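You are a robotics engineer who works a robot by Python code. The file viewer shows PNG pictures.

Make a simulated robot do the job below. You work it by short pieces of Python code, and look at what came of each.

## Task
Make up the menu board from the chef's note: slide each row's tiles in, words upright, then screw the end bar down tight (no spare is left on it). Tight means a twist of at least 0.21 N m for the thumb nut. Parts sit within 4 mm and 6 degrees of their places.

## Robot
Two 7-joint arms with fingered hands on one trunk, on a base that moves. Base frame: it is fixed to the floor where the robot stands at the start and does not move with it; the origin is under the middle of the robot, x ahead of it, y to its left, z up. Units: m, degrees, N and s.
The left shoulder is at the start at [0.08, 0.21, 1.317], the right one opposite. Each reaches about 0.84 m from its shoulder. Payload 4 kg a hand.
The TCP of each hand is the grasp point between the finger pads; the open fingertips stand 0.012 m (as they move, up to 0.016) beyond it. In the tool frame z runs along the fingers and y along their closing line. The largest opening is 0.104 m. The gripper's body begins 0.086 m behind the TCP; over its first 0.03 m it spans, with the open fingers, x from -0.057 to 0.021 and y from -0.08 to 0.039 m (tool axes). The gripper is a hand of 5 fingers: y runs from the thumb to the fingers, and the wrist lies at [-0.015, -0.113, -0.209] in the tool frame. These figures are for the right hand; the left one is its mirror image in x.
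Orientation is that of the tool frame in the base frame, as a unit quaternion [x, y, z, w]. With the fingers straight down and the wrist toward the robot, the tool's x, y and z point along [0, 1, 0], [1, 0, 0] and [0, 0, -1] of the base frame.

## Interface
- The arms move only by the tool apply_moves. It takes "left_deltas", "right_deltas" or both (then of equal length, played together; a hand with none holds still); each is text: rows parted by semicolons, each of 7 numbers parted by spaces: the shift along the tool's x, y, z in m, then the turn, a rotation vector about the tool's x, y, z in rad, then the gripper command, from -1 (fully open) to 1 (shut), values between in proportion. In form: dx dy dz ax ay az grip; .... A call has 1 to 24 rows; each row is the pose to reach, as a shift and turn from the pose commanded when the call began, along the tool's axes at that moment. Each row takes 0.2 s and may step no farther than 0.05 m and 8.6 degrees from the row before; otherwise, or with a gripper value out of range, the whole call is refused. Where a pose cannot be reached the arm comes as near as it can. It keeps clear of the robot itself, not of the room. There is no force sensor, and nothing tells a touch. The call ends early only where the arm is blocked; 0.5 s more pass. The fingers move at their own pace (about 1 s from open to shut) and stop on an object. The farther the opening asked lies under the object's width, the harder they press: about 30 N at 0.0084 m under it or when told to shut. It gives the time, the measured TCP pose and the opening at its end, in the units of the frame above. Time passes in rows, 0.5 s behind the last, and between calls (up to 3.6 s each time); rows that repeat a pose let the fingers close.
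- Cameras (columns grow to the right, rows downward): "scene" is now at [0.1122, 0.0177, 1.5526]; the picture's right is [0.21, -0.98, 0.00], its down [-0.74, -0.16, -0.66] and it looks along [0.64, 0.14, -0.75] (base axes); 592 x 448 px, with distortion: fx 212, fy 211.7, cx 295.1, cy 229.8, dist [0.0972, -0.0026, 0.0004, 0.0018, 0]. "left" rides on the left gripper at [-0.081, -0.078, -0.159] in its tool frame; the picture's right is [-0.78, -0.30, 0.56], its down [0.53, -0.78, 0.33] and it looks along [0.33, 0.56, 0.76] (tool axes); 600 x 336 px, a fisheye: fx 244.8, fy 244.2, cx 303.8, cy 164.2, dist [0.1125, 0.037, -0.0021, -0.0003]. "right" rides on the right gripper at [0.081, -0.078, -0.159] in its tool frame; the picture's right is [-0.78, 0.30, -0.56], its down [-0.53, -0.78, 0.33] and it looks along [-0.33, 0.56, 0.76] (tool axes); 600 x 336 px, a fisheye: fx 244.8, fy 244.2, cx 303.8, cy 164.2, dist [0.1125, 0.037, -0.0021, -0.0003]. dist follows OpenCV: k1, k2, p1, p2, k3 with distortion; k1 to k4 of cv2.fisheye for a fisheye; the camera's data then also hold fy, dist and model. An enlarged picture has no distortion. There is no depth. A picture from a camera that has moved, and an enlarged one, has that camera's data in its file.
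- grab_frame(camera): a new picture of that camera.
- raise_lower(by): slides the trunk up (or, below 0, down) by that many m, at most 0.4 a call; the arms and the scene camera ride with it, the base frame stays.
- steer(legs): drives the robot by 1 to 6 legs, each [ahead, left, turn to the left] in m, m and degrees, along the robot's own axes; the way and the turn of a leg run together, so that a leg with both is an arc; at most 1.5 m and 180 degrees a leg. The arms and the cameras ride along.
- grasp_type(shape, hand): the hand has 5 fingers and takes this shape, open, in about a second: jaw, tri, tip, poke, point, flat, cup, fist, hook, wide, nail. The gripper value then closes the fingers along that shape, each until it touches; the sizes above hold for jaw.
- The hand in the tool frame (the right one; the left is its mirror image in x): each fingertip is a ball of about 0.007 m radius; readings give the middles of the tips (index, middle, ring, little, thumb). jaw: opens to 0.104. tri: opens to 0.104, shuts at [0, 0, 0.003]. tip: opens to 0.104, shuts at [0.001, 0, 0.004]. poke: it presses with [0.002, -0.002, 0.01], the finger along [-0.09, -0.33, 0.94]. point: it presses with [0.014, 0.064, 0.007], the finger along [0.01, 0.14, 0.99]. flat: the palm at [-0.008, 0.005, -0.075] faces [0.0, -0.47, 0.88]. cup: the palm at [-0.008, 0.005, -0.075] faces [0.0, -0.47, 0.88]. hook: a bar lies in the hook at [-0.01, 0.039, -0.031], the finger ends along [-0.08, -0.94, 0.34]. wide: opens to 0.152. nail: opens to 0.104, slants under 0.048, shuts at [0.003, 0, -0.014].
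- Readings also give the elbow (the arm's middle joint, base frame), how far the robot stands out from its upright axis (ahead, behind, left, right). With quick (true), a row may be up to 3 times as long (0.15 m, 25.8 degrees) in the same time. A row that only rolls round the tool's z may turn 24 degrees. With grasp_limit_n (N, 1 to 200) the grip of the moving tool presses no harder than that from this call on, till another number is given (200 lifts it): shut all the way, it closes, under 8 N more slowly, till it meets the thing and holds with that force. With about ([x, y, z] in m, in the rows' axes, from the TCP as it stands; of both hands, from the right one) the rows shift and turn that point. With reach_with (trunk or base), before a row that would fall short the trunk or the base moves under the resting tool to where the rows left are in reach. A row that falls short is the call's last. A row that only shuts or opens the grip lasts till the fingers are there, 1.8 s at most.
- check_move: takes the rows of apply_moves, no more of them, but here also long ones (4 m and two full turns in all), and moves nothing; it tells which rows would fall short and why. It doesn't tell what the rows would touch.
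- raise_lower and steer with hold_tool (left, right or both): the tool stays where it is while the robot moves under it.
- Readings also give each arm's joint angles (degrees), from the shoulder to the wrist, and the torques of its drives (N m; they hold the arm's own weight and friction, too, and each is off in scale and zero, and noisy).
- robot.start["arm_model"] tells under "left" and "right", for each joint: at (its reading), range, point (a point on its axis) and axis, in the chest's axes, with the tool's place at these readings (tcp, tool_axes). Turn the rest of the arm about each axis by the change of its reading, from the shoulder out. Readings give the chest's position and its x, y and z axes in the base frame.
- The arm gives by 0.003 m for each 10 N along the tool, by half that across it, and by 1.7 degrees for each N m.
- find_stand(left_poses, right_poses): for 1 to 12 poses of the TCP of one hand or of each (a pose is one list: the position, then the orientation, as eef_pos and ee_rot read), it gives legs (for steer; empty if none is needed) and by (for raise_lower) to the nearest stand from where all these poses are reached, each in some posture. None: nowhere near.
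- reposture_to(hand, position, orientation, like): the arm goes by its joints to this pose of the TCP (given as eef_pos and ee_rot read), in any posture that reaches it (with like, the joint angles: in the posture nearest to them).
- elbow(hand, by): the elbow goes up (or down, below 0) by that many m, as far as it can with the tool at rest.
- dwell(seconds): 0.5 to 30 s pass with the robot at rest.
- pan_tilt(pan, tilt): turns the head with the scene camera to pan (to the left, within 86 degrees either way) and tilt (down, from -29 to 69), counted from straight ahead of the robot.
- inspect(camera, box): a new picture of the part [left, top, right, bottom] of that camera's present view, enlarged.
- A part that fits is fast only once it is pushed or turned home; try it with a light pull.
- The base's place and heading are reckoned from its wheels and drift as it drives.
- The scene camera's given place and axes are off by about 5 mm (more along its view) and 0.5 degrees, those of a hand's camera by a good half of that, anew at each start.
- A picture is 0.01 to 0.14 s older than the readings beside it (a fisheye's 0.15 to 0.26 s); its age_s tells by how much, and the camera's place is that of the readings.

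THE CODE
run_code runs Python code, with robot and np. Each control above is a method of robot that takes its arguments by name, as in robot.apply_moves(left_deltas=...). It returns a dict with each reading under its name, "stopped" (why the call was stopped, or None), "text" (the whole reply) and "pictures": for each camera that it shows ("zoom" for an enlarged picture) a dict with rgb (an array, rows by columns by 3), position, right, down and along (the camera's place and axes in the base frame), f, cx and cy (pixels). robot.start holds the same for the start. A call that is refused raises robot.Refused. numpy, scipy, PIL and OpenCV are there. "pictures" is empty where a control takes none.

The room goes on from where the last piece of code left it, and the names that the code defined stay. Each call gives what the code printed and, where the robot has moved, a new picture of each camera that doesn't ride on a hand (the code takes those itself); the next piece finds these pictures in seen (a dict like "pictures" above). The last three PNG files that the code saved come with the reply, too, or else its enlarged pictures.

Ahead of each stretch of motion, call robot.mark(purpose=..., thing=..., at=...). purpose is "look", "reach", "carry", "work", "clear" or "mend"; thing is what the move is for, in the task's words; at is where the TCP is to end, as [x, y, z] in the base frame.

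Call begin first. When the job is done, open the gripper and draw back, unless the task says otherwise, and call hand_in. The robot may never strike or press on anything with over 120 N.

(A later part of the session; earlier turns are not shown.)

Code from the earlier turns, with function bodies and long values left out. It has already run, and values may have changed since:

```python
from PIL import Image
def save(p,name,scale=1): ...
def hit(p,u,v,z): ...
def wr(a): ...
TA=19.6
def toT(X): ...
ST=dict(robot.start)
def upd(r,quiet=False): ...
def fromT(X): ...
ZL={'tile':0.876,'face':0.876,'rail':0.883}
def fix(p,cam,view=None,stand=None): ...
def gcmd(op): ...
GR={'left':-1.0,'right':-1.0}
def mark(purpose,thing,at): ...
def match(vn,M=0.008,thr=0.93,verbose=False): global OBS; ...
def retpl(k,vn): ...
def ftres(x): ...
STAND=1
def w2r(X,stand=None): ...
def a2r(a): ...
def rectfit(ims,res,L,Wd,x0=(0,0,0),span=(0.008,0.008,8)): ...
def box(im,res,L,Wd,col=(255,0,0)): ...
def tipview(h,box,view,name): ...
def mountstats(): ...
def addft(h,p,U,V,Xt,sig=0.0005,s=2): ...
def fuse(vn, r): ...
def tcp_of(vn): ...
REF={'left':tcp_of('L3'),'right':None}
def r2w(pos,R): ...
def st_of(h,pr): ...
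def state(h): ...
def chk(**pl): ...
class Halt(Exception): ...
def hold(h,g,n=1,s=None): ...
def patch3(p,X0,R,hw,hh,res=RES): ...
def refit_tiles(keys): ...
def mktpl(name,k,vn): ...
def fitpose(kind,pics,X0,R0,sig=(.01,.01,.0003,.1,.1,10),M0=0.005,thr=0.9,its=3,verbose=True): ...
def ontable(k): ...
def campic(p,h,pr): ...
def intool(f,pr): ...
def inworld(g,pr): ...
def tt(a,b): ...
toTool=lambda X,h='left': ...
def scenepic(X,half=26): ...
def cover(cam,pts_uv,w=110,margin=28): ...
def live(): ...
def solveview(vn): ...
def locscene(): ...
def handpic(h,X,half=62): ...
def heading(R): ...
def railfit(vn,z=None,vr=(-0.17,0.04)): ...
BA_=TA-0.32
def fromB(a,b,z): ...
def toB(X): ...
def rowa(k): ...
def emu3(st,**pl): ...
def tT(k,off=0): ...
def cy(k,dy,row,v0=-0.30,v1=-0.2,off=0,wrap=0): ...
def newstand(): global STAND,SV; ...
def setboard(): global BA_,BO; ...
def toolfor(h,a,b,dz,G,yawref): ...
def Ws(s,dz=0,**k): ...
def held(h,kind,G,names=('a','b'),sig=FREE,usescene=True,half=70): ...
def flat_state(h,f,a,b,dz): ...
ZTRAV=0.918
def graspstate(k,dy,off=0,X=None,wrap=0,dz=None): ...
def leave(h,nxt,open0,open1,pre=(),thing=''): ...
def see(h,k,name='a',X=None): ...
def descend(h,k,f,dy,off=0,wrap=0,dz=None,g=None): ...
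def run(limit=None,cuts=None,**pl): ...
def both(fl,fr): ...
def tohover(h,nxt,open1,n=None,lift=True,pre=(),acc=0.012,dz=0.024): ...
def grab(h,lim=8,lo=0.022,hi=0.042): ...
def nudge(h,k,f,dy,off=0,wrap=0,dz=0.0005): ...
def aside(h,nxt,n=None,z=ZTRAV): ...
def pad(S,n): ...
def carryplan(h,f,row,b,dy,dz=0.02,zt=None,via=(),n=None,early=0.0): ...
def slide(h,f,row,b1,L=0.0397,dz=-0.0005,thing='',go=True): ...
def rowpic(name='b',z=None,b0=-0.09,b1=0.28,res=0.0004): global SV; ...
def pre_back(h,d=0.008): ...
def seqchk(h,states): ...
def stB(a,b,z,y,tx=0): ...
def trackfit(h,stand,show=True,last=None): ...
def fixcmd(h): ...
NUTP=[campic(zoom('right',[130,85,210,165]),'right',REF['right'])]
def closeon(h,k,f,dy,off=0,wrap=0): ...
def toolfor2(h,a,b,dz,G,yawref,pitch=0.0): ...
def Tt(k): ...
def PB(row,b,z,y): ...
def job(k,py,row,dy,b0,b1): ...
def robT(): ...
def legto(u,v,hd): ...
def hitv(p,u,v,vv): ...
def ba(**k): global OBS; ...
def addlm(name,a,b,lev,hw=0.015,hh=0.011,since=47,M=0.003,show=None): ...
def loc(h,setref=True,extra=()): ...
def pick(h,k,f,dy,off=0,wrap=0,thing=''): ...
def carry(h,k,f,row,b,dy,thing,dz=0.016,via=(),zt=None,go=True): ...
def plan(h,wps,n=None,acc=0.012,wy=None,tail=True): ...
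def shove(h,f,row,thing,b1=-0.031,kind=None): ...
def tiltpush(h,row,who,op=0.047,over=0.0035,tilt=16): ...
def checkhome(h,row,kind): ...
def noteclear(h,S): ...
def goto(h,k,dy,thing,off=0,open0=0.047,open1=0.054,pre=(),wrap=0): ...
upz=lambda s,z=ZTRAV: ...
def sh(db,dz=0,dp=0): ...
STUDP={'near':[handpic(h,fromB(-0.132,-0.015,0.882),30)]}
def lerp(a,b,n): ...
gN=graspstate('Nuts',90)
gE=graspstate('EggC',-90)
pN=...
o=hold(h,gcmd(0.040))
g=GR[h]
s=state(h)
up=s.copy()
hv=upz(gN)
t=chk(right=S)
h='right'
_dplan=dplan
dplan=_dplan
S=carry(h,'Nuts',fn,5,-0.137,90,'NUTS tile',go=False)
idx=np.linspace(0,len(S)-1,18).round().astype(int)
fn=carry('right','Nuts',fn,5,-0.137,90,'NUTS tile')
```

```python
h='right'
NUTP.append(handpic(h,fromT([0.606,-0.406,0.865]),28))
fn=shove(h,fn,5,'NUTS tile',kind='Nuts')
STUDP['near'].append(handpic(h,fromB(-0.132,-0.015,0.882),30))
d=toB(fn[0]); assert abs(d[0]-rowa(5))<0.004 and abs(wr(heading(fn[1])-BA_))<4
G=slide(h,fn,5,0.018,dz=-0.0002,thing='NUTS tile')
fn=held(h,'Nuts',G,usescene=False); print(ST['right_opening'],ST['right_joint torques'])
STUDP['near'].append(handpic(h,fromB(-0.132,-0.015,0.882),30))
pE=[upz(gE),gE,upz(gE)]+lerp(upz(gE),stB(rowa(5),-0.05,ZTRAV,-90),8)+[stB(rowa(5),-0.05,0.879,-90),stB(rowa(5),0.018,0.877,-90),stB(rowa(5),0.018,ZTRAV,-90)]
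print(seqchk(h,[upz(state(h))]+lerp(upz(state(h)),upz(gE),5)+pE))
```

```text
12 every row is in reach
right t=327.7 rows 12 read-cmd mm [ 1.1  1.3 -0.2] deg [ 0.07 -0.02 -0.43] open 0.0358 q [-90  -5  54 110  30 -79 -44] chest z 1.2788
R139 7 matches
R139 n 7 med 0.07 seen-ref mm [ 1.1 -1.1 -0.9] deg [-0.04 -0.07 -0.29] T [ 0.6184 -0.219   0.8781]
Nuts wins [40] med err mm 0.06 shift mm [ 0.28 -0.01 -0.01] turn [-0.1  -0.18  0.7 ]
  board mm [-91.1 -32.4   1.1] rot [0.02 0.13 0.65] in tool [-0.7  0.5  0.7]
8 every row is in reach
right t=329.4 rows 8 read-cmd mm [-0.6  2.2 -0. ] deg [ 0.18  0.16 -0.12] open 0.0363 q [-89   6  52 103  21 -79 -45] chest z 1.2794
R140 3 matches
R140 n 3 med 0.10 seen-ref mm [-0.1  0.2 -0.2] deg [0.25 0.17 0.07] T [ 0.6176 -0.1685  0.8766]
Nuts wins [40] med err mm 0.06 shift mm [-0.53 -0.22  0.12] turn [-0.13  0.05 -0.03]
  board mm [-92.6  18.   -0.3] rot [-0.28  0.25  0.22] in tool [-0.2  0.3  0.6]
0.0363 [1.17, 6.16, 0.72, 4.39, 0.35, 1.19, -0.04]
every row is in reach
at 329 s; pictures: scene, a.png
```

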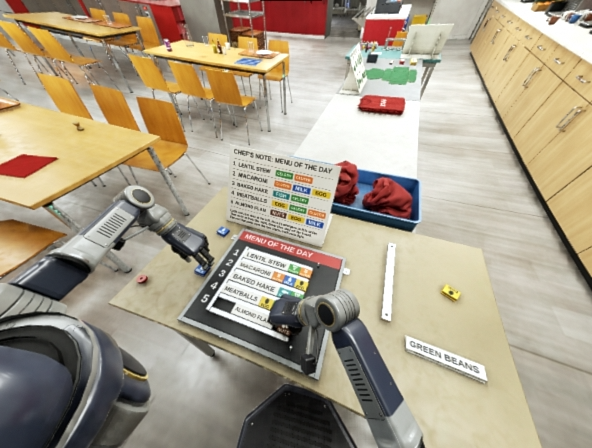

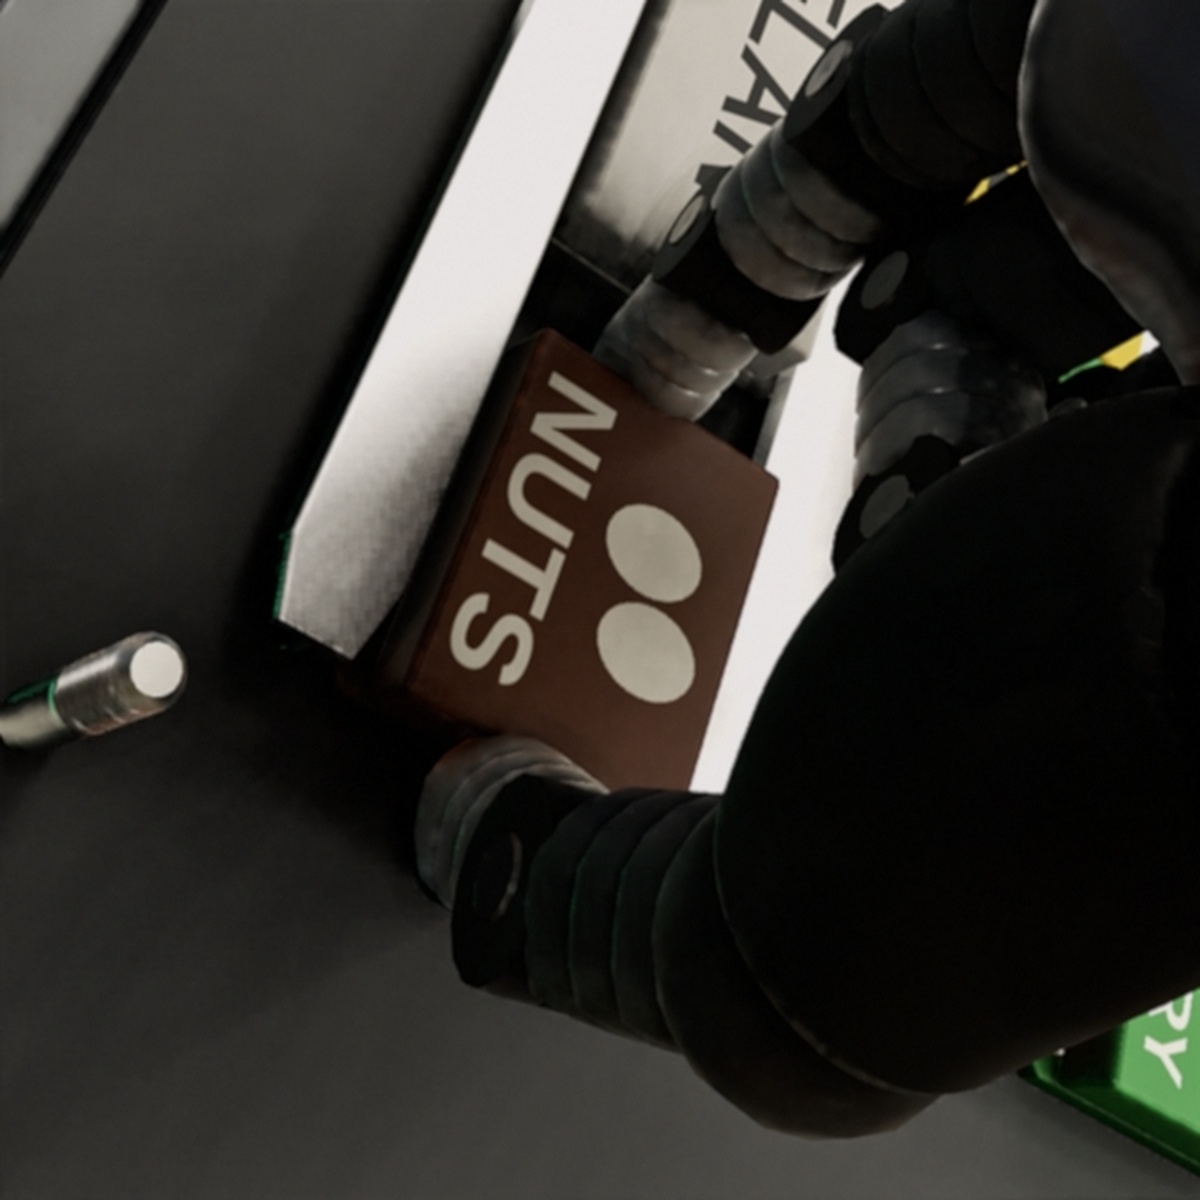

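```python
h='right'
for nm,b in (('s0',0.018),('s2',0.0577),('s3',0.0974),('s4',0.15),('s5',0.2)): addlm(nm,rowa(4),b,'top',since=128)
fe=goto(h,'EggC',-90,'EGG tile')
g=intool(fe,REF[h])[0]; assert np.abs(g[:2]).max()<0.005
fe=pick(h,'EggC',fe,-90,thing='EGG tile')
S=carry(h,'EggC',fe,5,-0.049,-90,'EGG tile',go=False)
idx=np.linspace(0,len(S)-1,20).round().astype(int); print(seqchk(h,list(S[idx])+pE[-3:]))
```

```text
s0 R132 3 of 5 spread mm [0.04 0.01]
s2 R132 3 of 4 spread mm [0.04 0.05]
s3 R134 3 of 4 spread mm [0.08 0.03]
s4 R138 2 of 2 spread mm [0.02 0.02]
s5 R138 2 of 2 spread mm [0.03 0.  ]
21 every row is in reach note gap 0.197
right t=334.5 rows 21 read-cmd mm [ 1.4  2.1 -0.3] deg [ 0.15 -0.    0.  ] open 0.0529 q [  13   49   50   55    1 -102 -105] chest z 1.2801
R141 5 matches
R141 n 4 med 0.10 seen-ref mm [0.2 1.5 0.3] deg [ 0.05 -0.04  0.2 ] T [ 0.9077 -0.6093  0.8869]
Egg wins [21] med err mm 0.02 shift mm [0.35 0.62 0.01] turn [-0.    0.   -0.07]
  in tool [ 0.3 -2.2 24.6]
right t=335.8 rows 6 read-cmd mm [ 1.5  1.2 -1. ] deg [0.22 0.01 0.11] open 0.0529 q [  14   48   49   51    1  -99 -106] chest z 1.2801
R142 4 matches
R142 n 4 med 0.05 seen-ref mm [-0.7  0.2  0. ] deg [0.13 0.01 0.17] T [ 0.9058 -0.6106  0.8634]
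Egg wins [21] med err mm 0.02 shift mm [ 0.01 -0.02  0.15] turn [-0.    0.    0.03]
  in tool [-0.7 -0.1  0.9]
right t=337.8 rows 4 read-cmd mm [ 2.   0.8 -1. ] deg [ 0.09 -0.01 -0.17] open 0.0345 q [  15   48   49   51    1  -99 -106] chest z 1.2801
[-0.0005, 0.0238, 0.0037] [0.0002, -0.0254, 0.0027]
R143 3 matches
R143 n 3 med 0.26 seen-ref mm [ 0.9 -0.9 -0. ] deg [ 0.   -0.   -0.11] T [ 0.9063 -0.6118  0.8634]
Egg wins [20] med err mm 0.02 shift mm [ 0.88 -0.32  0.54] turn [-0.04 -0.12 -0.01]
  board mm [ 198.  -423.9  -13.3] rot [ -0.    -0.07 155.26] in tool [0.2 0.2 0.4]
25 every row is in reach
every row is in reach
at 338 s; pictures: scene, b.png, a.png
```

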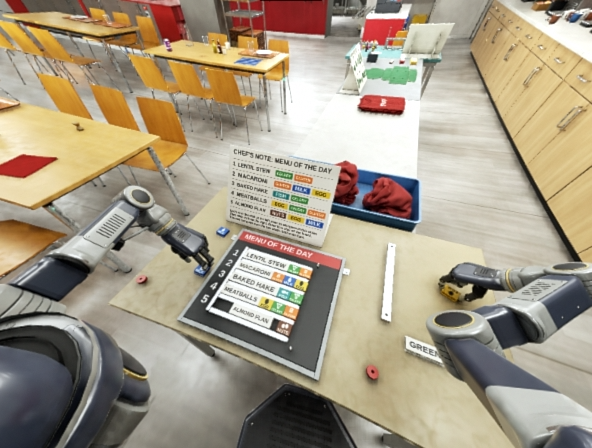

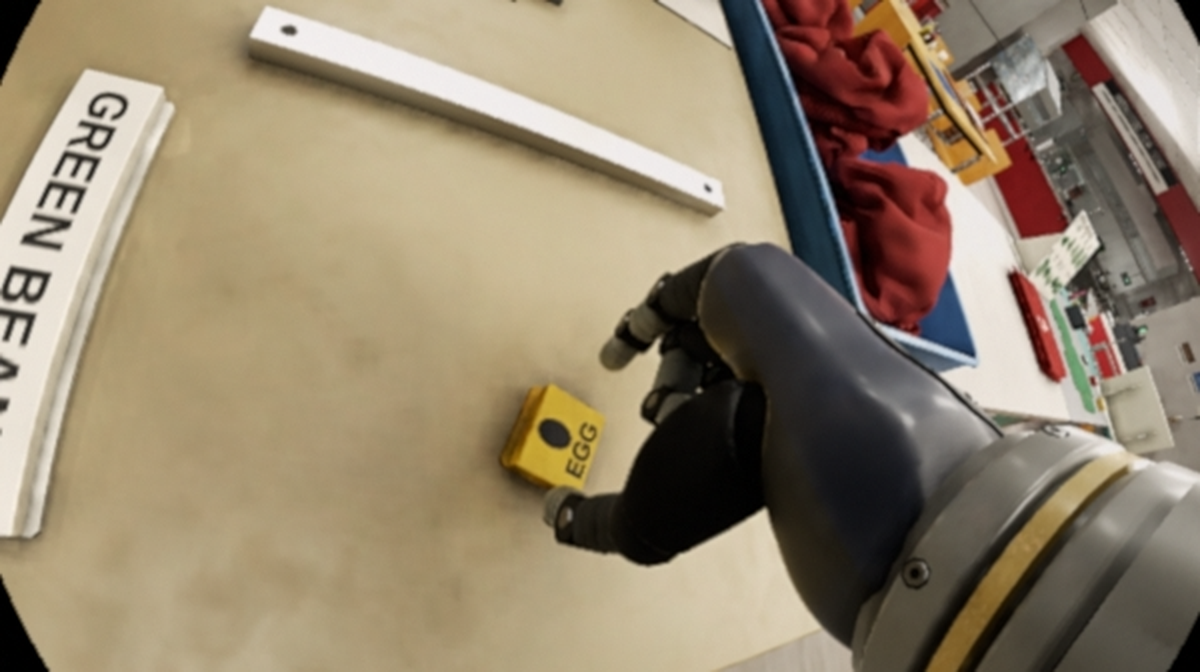

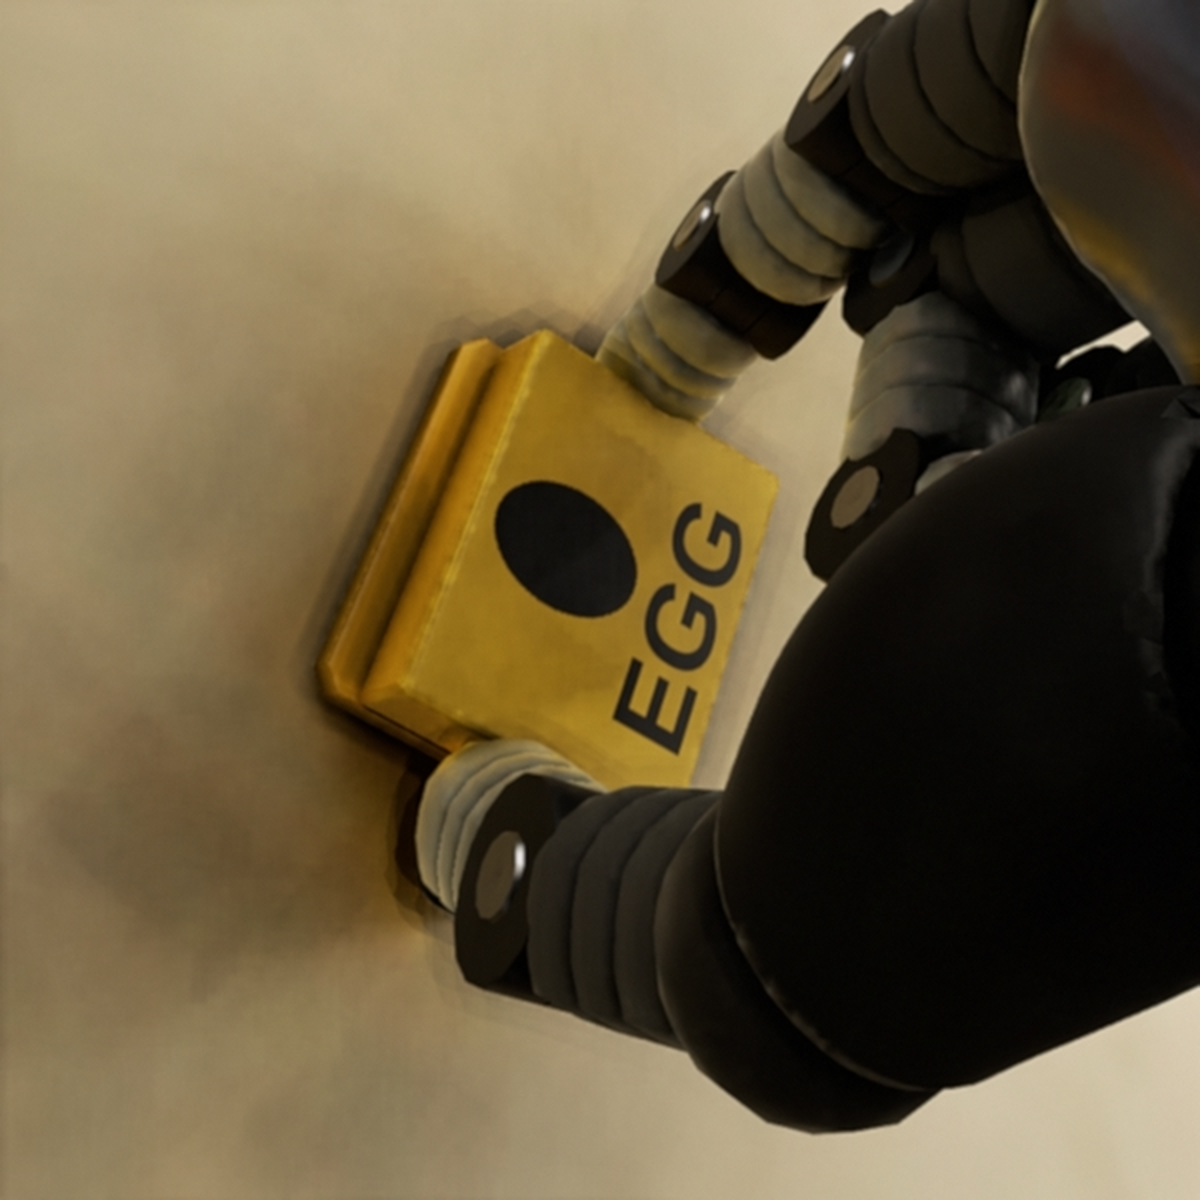

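```python
fe=carry('right','EggC',fe,5,-0.049,-90,'EGG tile'); print(toT(ST['right_elbow']))
```

```text
25 every row is in reach
right t=345.8 rows 25 read-cmd mm [-0.5  1.1 -1.3] deg [-0.02 -0.2  -0.09] open 0.0345 q [  78  -54  -97   77  -85 -108  120] chest z 1.2778
R144 6 matches
R144 n 6 med 0.07 seen-ref mm [-1.7  2.6 -0.6] deg [-0.04 -0.19  0.1 ] T [ 0.6171 -0.2319  0.8925]
Egg wins [20] med err mm 0.03 shift mm [-0.54 -0.   -0.11] turn [0.59 0.7  0.16]
  board mm [-93.4 -46.   15.2] rot [0.4  0.6  0.12] in tool [-0.4  0.2  1. ]
0.0345
[ 0.3427 -0.2742  1.1015]
at 346 s; pictures: scene, a.png, b.png
```

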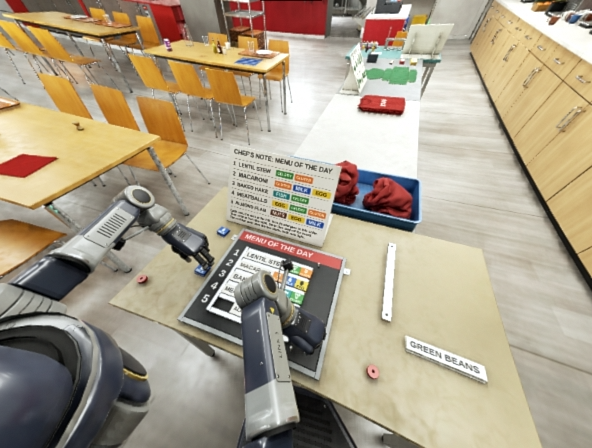

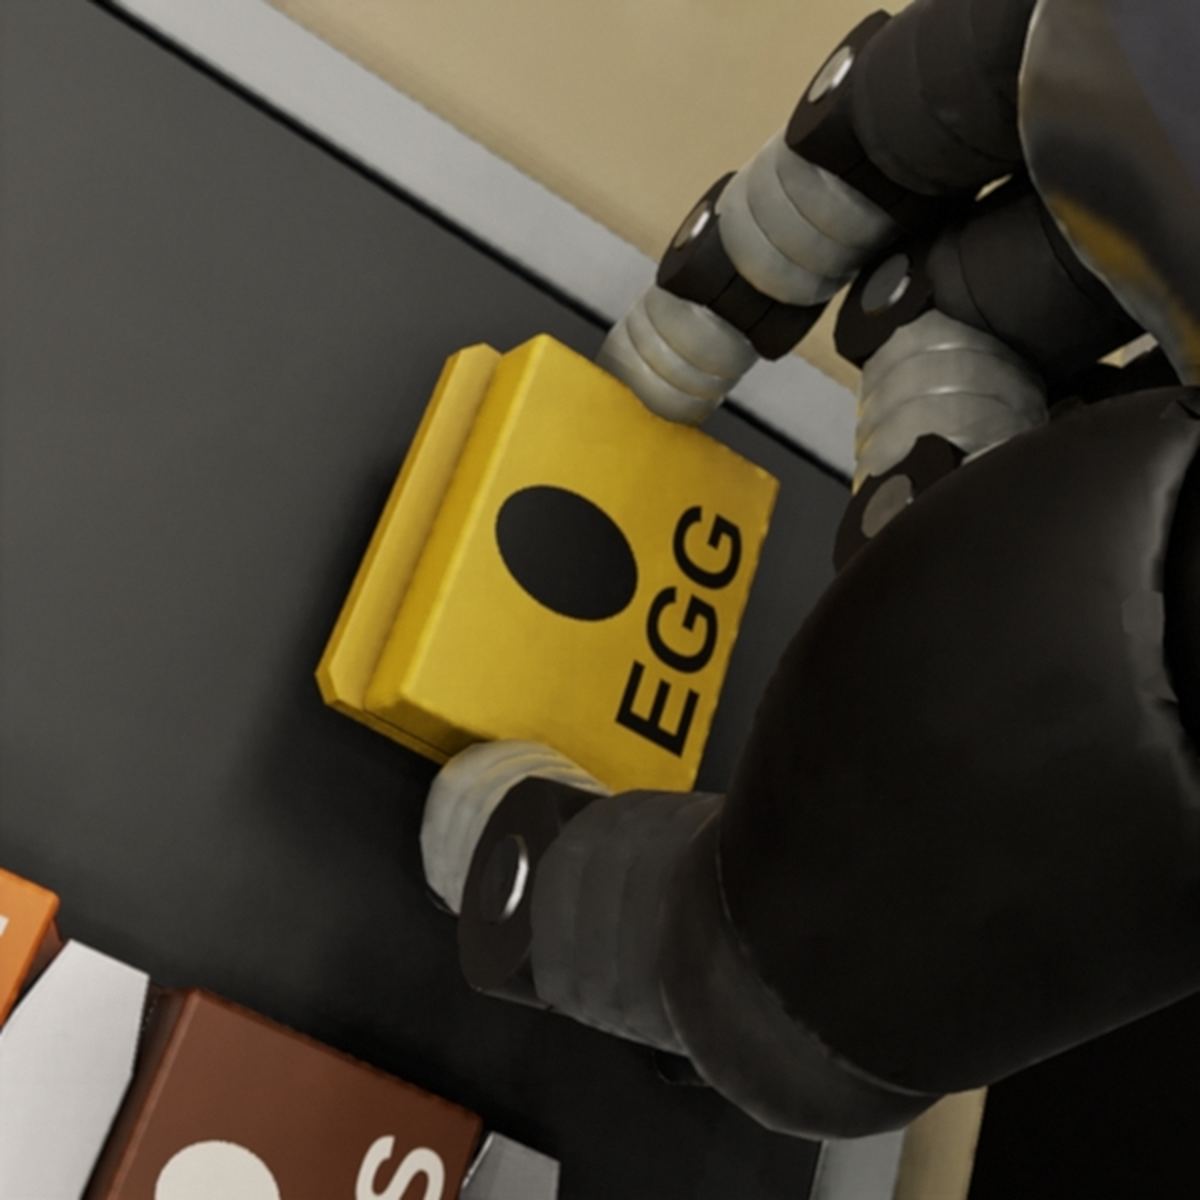

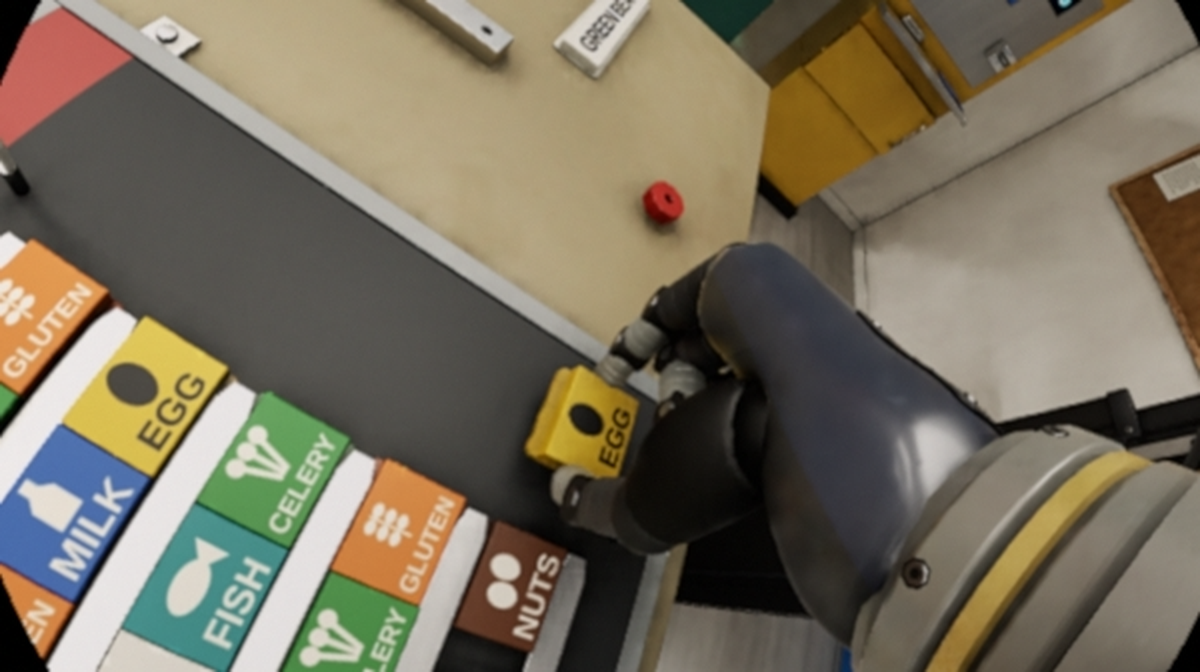

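```python
h='right'
G=slide(h,fe,5,0.016,dz=-0.0002,thing='EGG tile')
fe=held(h,'Egg',G,usescene=False); print(ST['right_opening'],ST['right_joint torques'])
```

```text
11 every row is in reach
right t=348.0 rows 11 read-cmd mm [ 3.2 -0.5 -1. ] deg [ 0.15 -0.01 -0.18] open 0.0345 q [  86  -59  -99   58  -86 -107  131] chest z 1.2778
R145 9 matches
R145 n 9 med 0.06 seen-ref mm [ 1.2 -0.9 -0.2] deg [ 0.21  0.03 -0.07] T [ 0.6196 -0.1712  0.8769]
Egg wins [20] med err mm 0.02 shift mm [-0.19 -0.06  0.16] turn [-0.23 -0.65  0.12]
  board mm [-91.4  14.7  -0.3] rot [0.2  0.03 0.33] in tool [-0.6  0.3  0.8]
0.0345 [0.73, -11.24, -2.63, 1.34, -0.26, -0.23, -0.02]
at 348 s; pictures: scene, a.png
```

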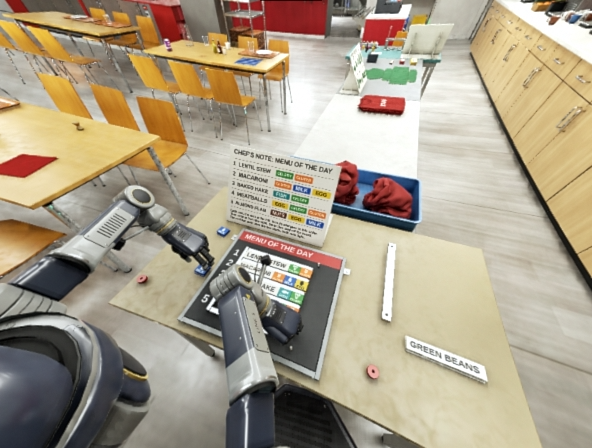

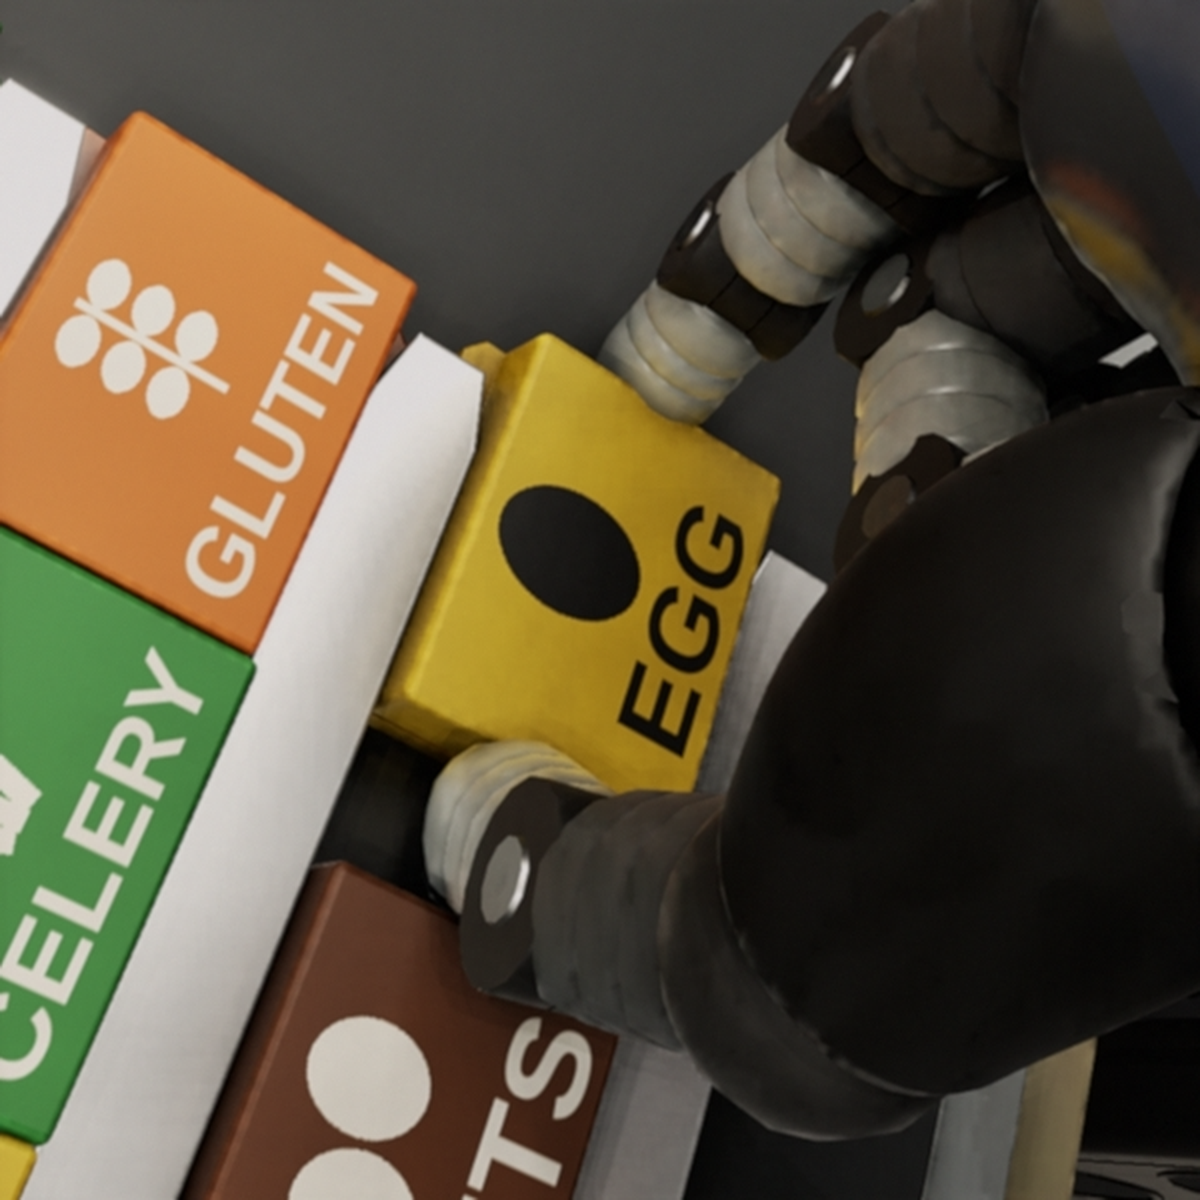

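```python
h='right'
REF[h]=(REF[h][0],fixcmd(h)[1]); loc('left')
BARC=fromT([0.8933,-0.4337,0.8641]); BARTH=TA-0.6
gB=np.r_[BARC,BARTH+90,0,0,0]
o=hold(h,gcmd(0.047)); g=GR[h]; GR[h]=gcmd(0.047); s=state(h); u1=s.copy(); u1[2]+=0.016; up=s.copy(); up[2]=0.922; up[4:6]=0; up[3]+=8; up[:3]+=fromT([0.004,-0.004,0]); hv=upz(gB,0.922); hv[3]-=4
SR=np.vstack([o,plan(h,[Ws(u1,r=0.008,v=0.025),Ws(up,r=0.025),Ws(hv,r=0.03),Ws(gB,0.036)])]); GR[h]=g
gM=graspstate('MilkC',-90)
SL=plan('left',[Ws(gM,0.024,v=0.012)],n=9); SL=np.vstack([hold('left',GR['left'],len(SR)-len(SL)),SL])
print(len(SR),chk(left=SL,right=SR))
pB=[gB,upz(gB,0.925),stB(0,-0.015,0.925,90),stB(0,-0.015,0.888,90)]
idx=np.linspace(0,len(SR)-1,16).round().astype(int); print(seqchk('right',list(SR[idx])+pB))
```

```text
L146 18 matches
L146 n 16 med 0.05 seen-ref mm [ 0.5 -0.8 -0.4] deg [-0.   -0.03  0.05] T [0.6962 0.1641 0.9193]
29 right hand would fall short: row 16, 17, 18, 19, 20, 21, 22, 23, 24 (row 16: joint 1 at its end (1 is at the shoulder); short by 0.017 m and 8.0 degrees; another posture of the arm reaches the last pose; with reach_with the robot looks for a place from which the rows are in reach)
right hand would fall short: row 11, 12, 13, 14, 15, 16, 17, 18, 19 (row 11: joint 1 at its end (1 is at the shoulder); short by 0.036 m and 16.0 degrees; another posture of the arm reaches the last pose; with reach_with the robot looks for a place from which the rows are in reach)
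at 348 s; pictures: scene, 2259_zoom.png, 2260_zoom.png, 2261_zoom.png
```

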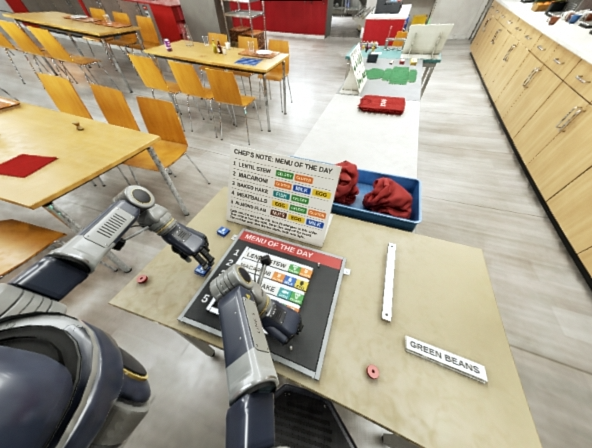

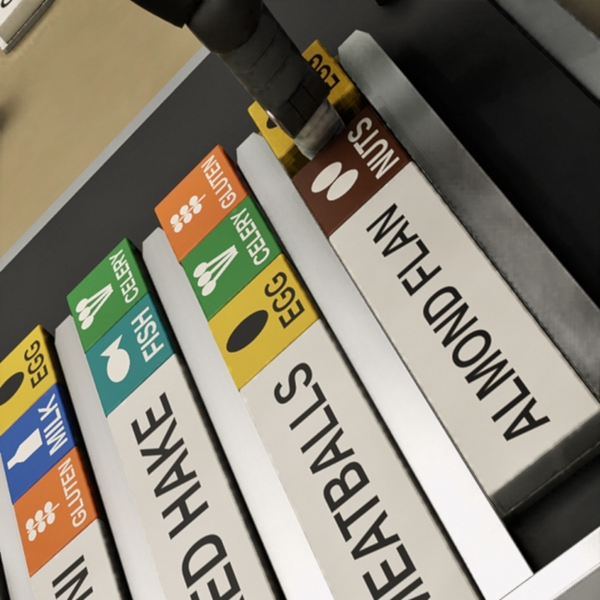

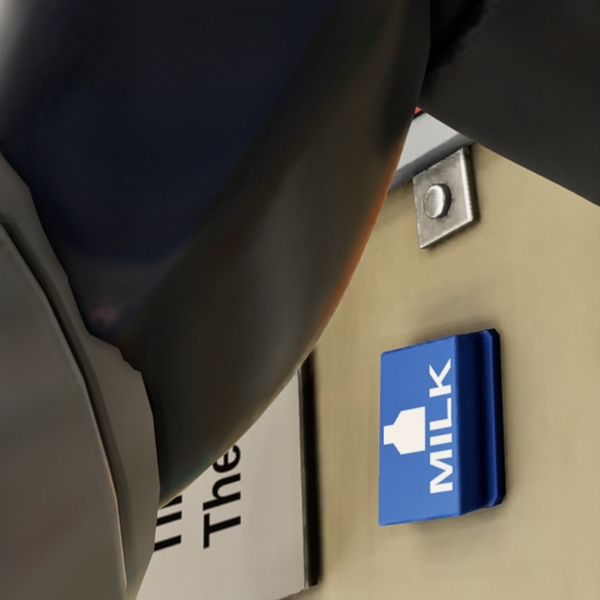

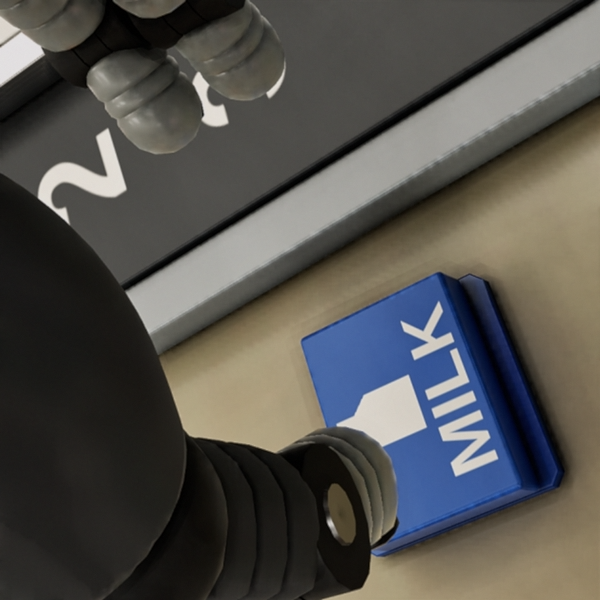

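```python
h='right'
s0=upz(state(h),0.922)
gB2=np.r_[BARC,BARTH-90,0,0,0]
pB2=lerp(s0,upz(gB2,0.922),6)+[gB2,upz(gB2,0.925)]+lerp(upz(gB2,0.925),stB(0,-0.015,0.925,-90),5)+[stB(0,-0.015,0.888,-90),stB(0,-0.015,0.93,-90)]
print('yaw-90',seqchk(h,[s0]+pB2))
for via in ([0.70,-0.36,-45],[0.76,-0.45,-15],[0.68,-0.42,-30],[0.72,-0.5,0]):
    v=np.r_[fromT([via[0],via[1],0.922]),TA+via[2],0,0,0]
    print(via,seqchk(h,[s0]+lerp(s0,v,8)+lerp(v,upz(gB,0.922),9)+pB)[:150])
```

```text
yaw-90 right hand would fall short: row 5, 6, 7, 8, 9, 10, 11, 12 (row 5: joint 1, 2 at its end (1 is at the shoulder); short by 0.027 m and 0.0 degrees; another posture of the arm reaches the last pose; with reach_with the robot looks for a place from which the rows are in reach)
[0.7, -0.36, -45] every row is in reach
[0.76, -0.45, -15] every row is in reach
[0.68, -0.42, -30] every row is in reach
[0.72, -0.5, 0] every row is in reach
at 348 s; pictures: scene
```

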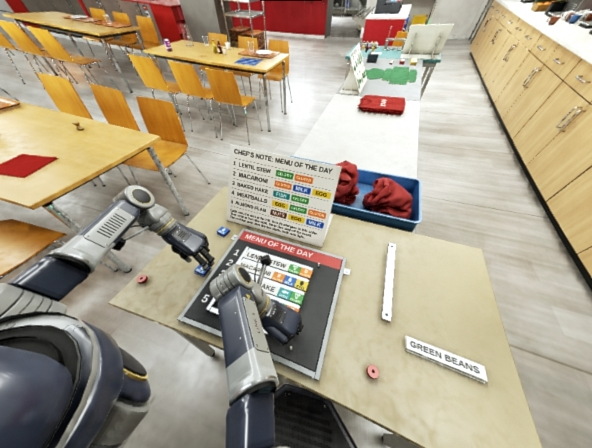

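```python
h='right'
v=np.r_[fromT([0.71,-0.41,0.922]),TA-30,0,0,0]
g=GR[h]; GR[h]=gcmd(0.047)
SR=np.vstack([o,plan(h,[Ws(u1,r=0.008,v=0.025),Ws(up,r=0.025),Ws(v,r=0.12),Ws(hv,r=0.03),Ws(gB,0.036)])]); GR[h]=g
SL=plan('left',[Ws(gM,0.024,v=0.012)],n=9); SL=np.vstack([hold('left',GR['left'],len(SR)-len(SL)),SL])
t=chk(left=SL,right=SR); print(len(SR),t); assert 'every' in t
print(np.array([np.r_[toT(s[:3]),s[3]-TA] for s in SR]).round(3))
mark('reach','MILK tile',gM[:3]); run(cuts=[0,len(SR)-24,len(SR)],left=SL,right=SR)
loc('right'); save(robot.grab_frame(camera='right')['pictures']['right'],'b.png',2)
fk=see('left','MilkC'); print(toT(ST['right_elbow']))
```

```text
30 every row is in reach
[[  0.62   -0.171   0.877 -90.464]
 [  0.62   -0.171   0.884 -90.464]
 [  0.621  -0.172   0.902 -88.027]
 [  0.624  -0.178   0.917 -83.218]
 [  0.63   -0.193   0.922 -78.51 ]
 [  0.639  -0.217   0.922 -73.115]
 [  0.651  -0.251   0.922 -65.592]
 [  0.665  -0.287   0.922 -57.437]
 [  0.678  -0.323   0.922 -49.281]
 [  0.692  -0.353   0.922 -41.126]
 [  0.705  -0.377   0.922 -32.97 ]
 [  0.718  -0.395   0.922 -24.815]
 [  0.731  -0.408   0.922 -16.659]
 [  0.744  -0.414   0.922  -8.504]
 [  0.757  -0.416   0.922  -0.348]
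 [  0.77   -0.418   0.922   7.807]
 [  0.783  -0.419   0.922  15.963]
 [  0.796  -0.421   0.922  24.118]
 [  0.809  -0.423   0.922  32.274]
 [  0.822  -0.424   0.922  40.43 ]
 [  0.835  -0.426   0.922  48.585]
 [  0.848  -0.428   0.922  56.741]
 [  0.861  -0.429   0.922  64.896]
 [  0.873  -0.431   0.922  72.92 ]
 [  0.883  -0.432   0.922  79.21 ]
 [  0.89   -0.433   0.919  84.189]
 [  0.893  -0.434   0.908  87.97 ]
 [  0.893  -0.434   0.901  89.171]
 [  0.893  -0.434   0.9    89.357]
 [  0.893  -0.434   0.9    89.4  ]]
left t=355.7 rows 30 read-cmd mm [ 1.  -0.8  0.9] deg [ 0.22 -0.03  0.23] open 0.052 q [  65   65  -82   48   99  -97 -119] chest z 1.2791
right t=355.7 rows 30 read-cmd mm [ 0.1 -0.3 -0.2] deg [-0.2  -0.11 -0.02] open 0.0469 q [ 37  45 -43  63  66 -90 -78] chest z 1.2791
R147 7 matches
R147 n 7 med 0.06 seen-ref mm [ 0.5 -1.3  0.7] deg [-0.17 -0.22 -0.03] T [ 0.8933 -0.4351  0.9008]
L148 20 matches
L148 n 18 med 0.04 seen-ref mm [ 0.1 -0.4  0.4] deg [ 0.28 -0.09  0.21] T [0.706  0.1776 0.8871]
Milk wins [26] med err mm 0.02 shift mm [-0.32 -1.55 -0.09] turn [0.01 0.   0.06]
  in tool [-0.4  1.1 24.8]
[ 0.6103 -0.6041  1.0562]
at 356 s; pictures: scene, b.png, a.png
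```

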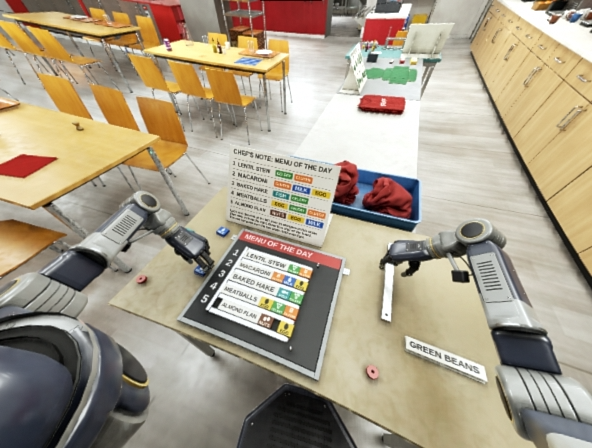

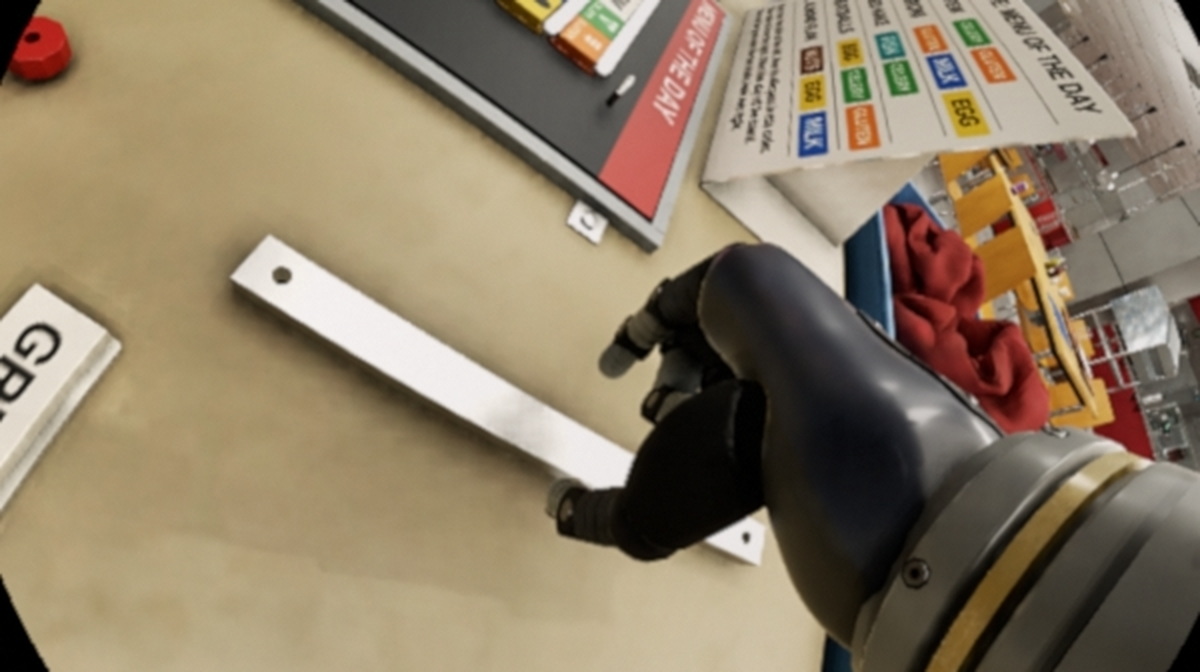

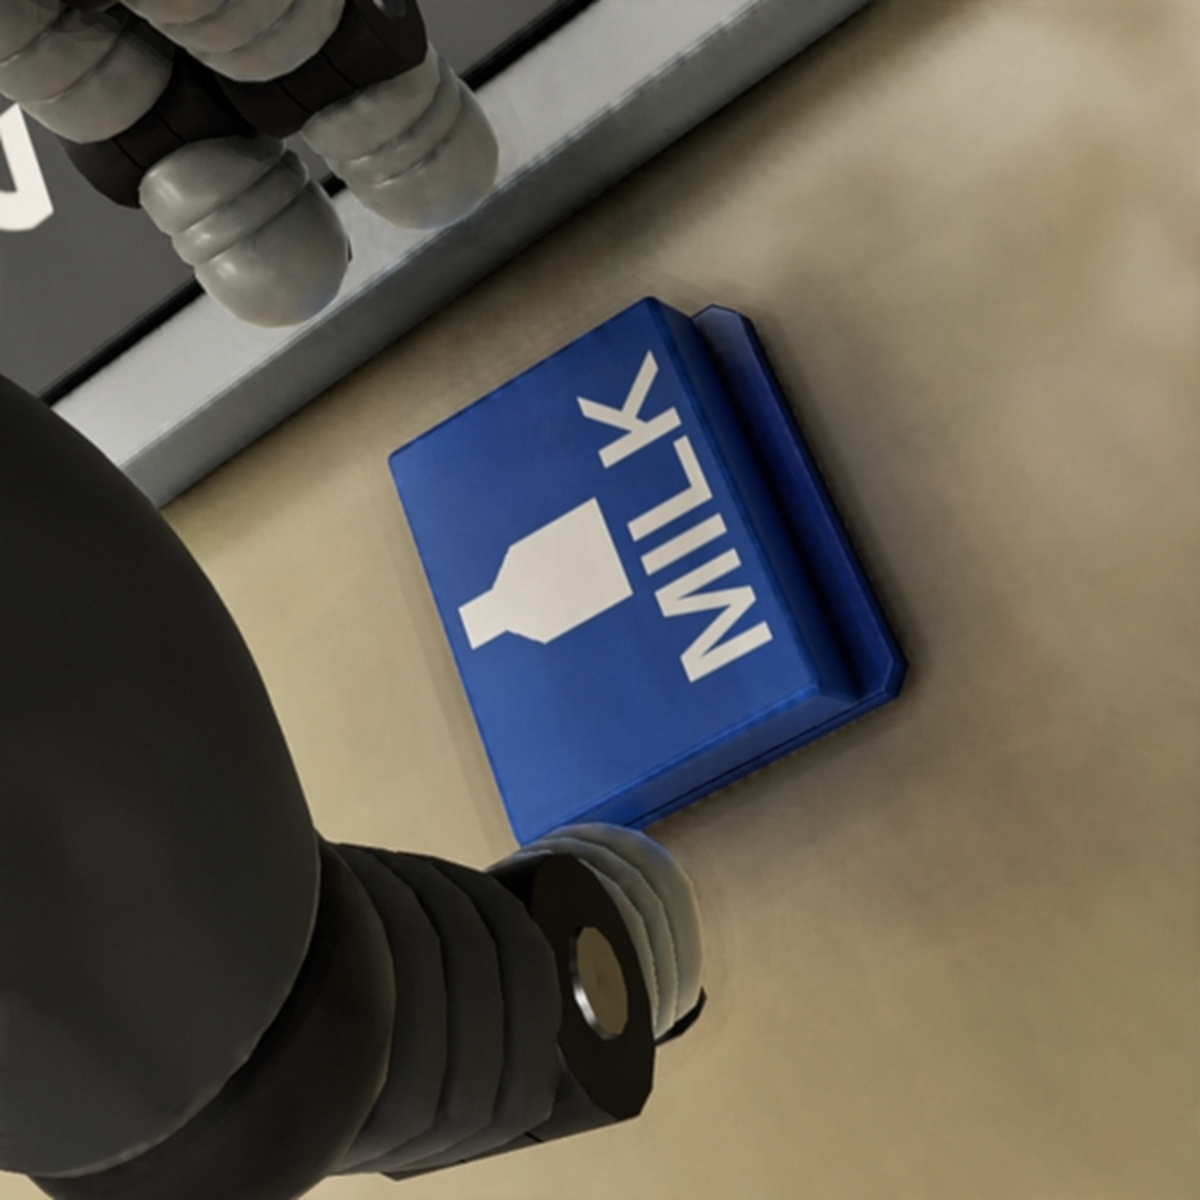

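```python
h='left'
ph=handpic(h,ontable('MilkC')[0],60)
for u,v,z in ((130,470,0.8643),(640,100,0.8643),(165,505,0.85),(800,50,0.85)): X=hit(ph,u/2,v/2,z); print(toT(X), (REF[h][1].T@(X-fk[0])*1e3).round(1))
print(ST['left_fingertips'])
SV=locscene()
STUDP['far']=[fix(scenepic(fromB(0.132,-0.015,0.882),10),'scene',SV,STAND),handpic('right',fromB(0.132,-0.015,0.882),16),handpic('left',fromB(0.132,-0.015,0.882),14)]
STUDP['near']+=[fix(scenepic(fromB(-0.132,-0.015,0.882),10),'scene',SV,STAND),handpic('left',fromB(-0.132,-0.015,0.882),14)]
def sheet(ps,name,cols=3,size=400):
    im=Image.new('RGB',(cols*size,size*int(np.ceil(len(ps)/cols))))
    for i,p in enumerate(ps):
        a=Image.fromarray(p['rgb']); k=size/600; im.paste(a.resize((int(a.width*k),int(a.height*k)),Image.LANCZOS),((i%cols)*size,(i//cols)*size))
    im.save(name+'.png')
sheet(STUDP['far'],'a',3,600); sheet(STUDP['near'],'b',3,600)
```

```text
[0.7467 0.1412 0.8643] [43.1 33.  -1.9]
[0.6801 0.1414 0.8643] [-23.4  36.5  -2.1]
[0.753  0.1382 0.85  ] [49.4 35.6 12.5]
[0.6672 0.1384 0.85  ] [-36.2  40.1  12.1]
[[-0.0085, 0.0334, 0.004], [0.0089, 0.0342, 0.0032], [0.0248, -0.0067, -0.0553], [0.0364, -0.0077, -0.062], [0.0003, -0.0344, 0.003]]
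S149 32 matches
S149 0.09153097919069715 [ 0.0001  0.0004 -0.0001  0.0001 -0.0007  0.001 ]
at 356 s; pictures: a.png, b.png
```

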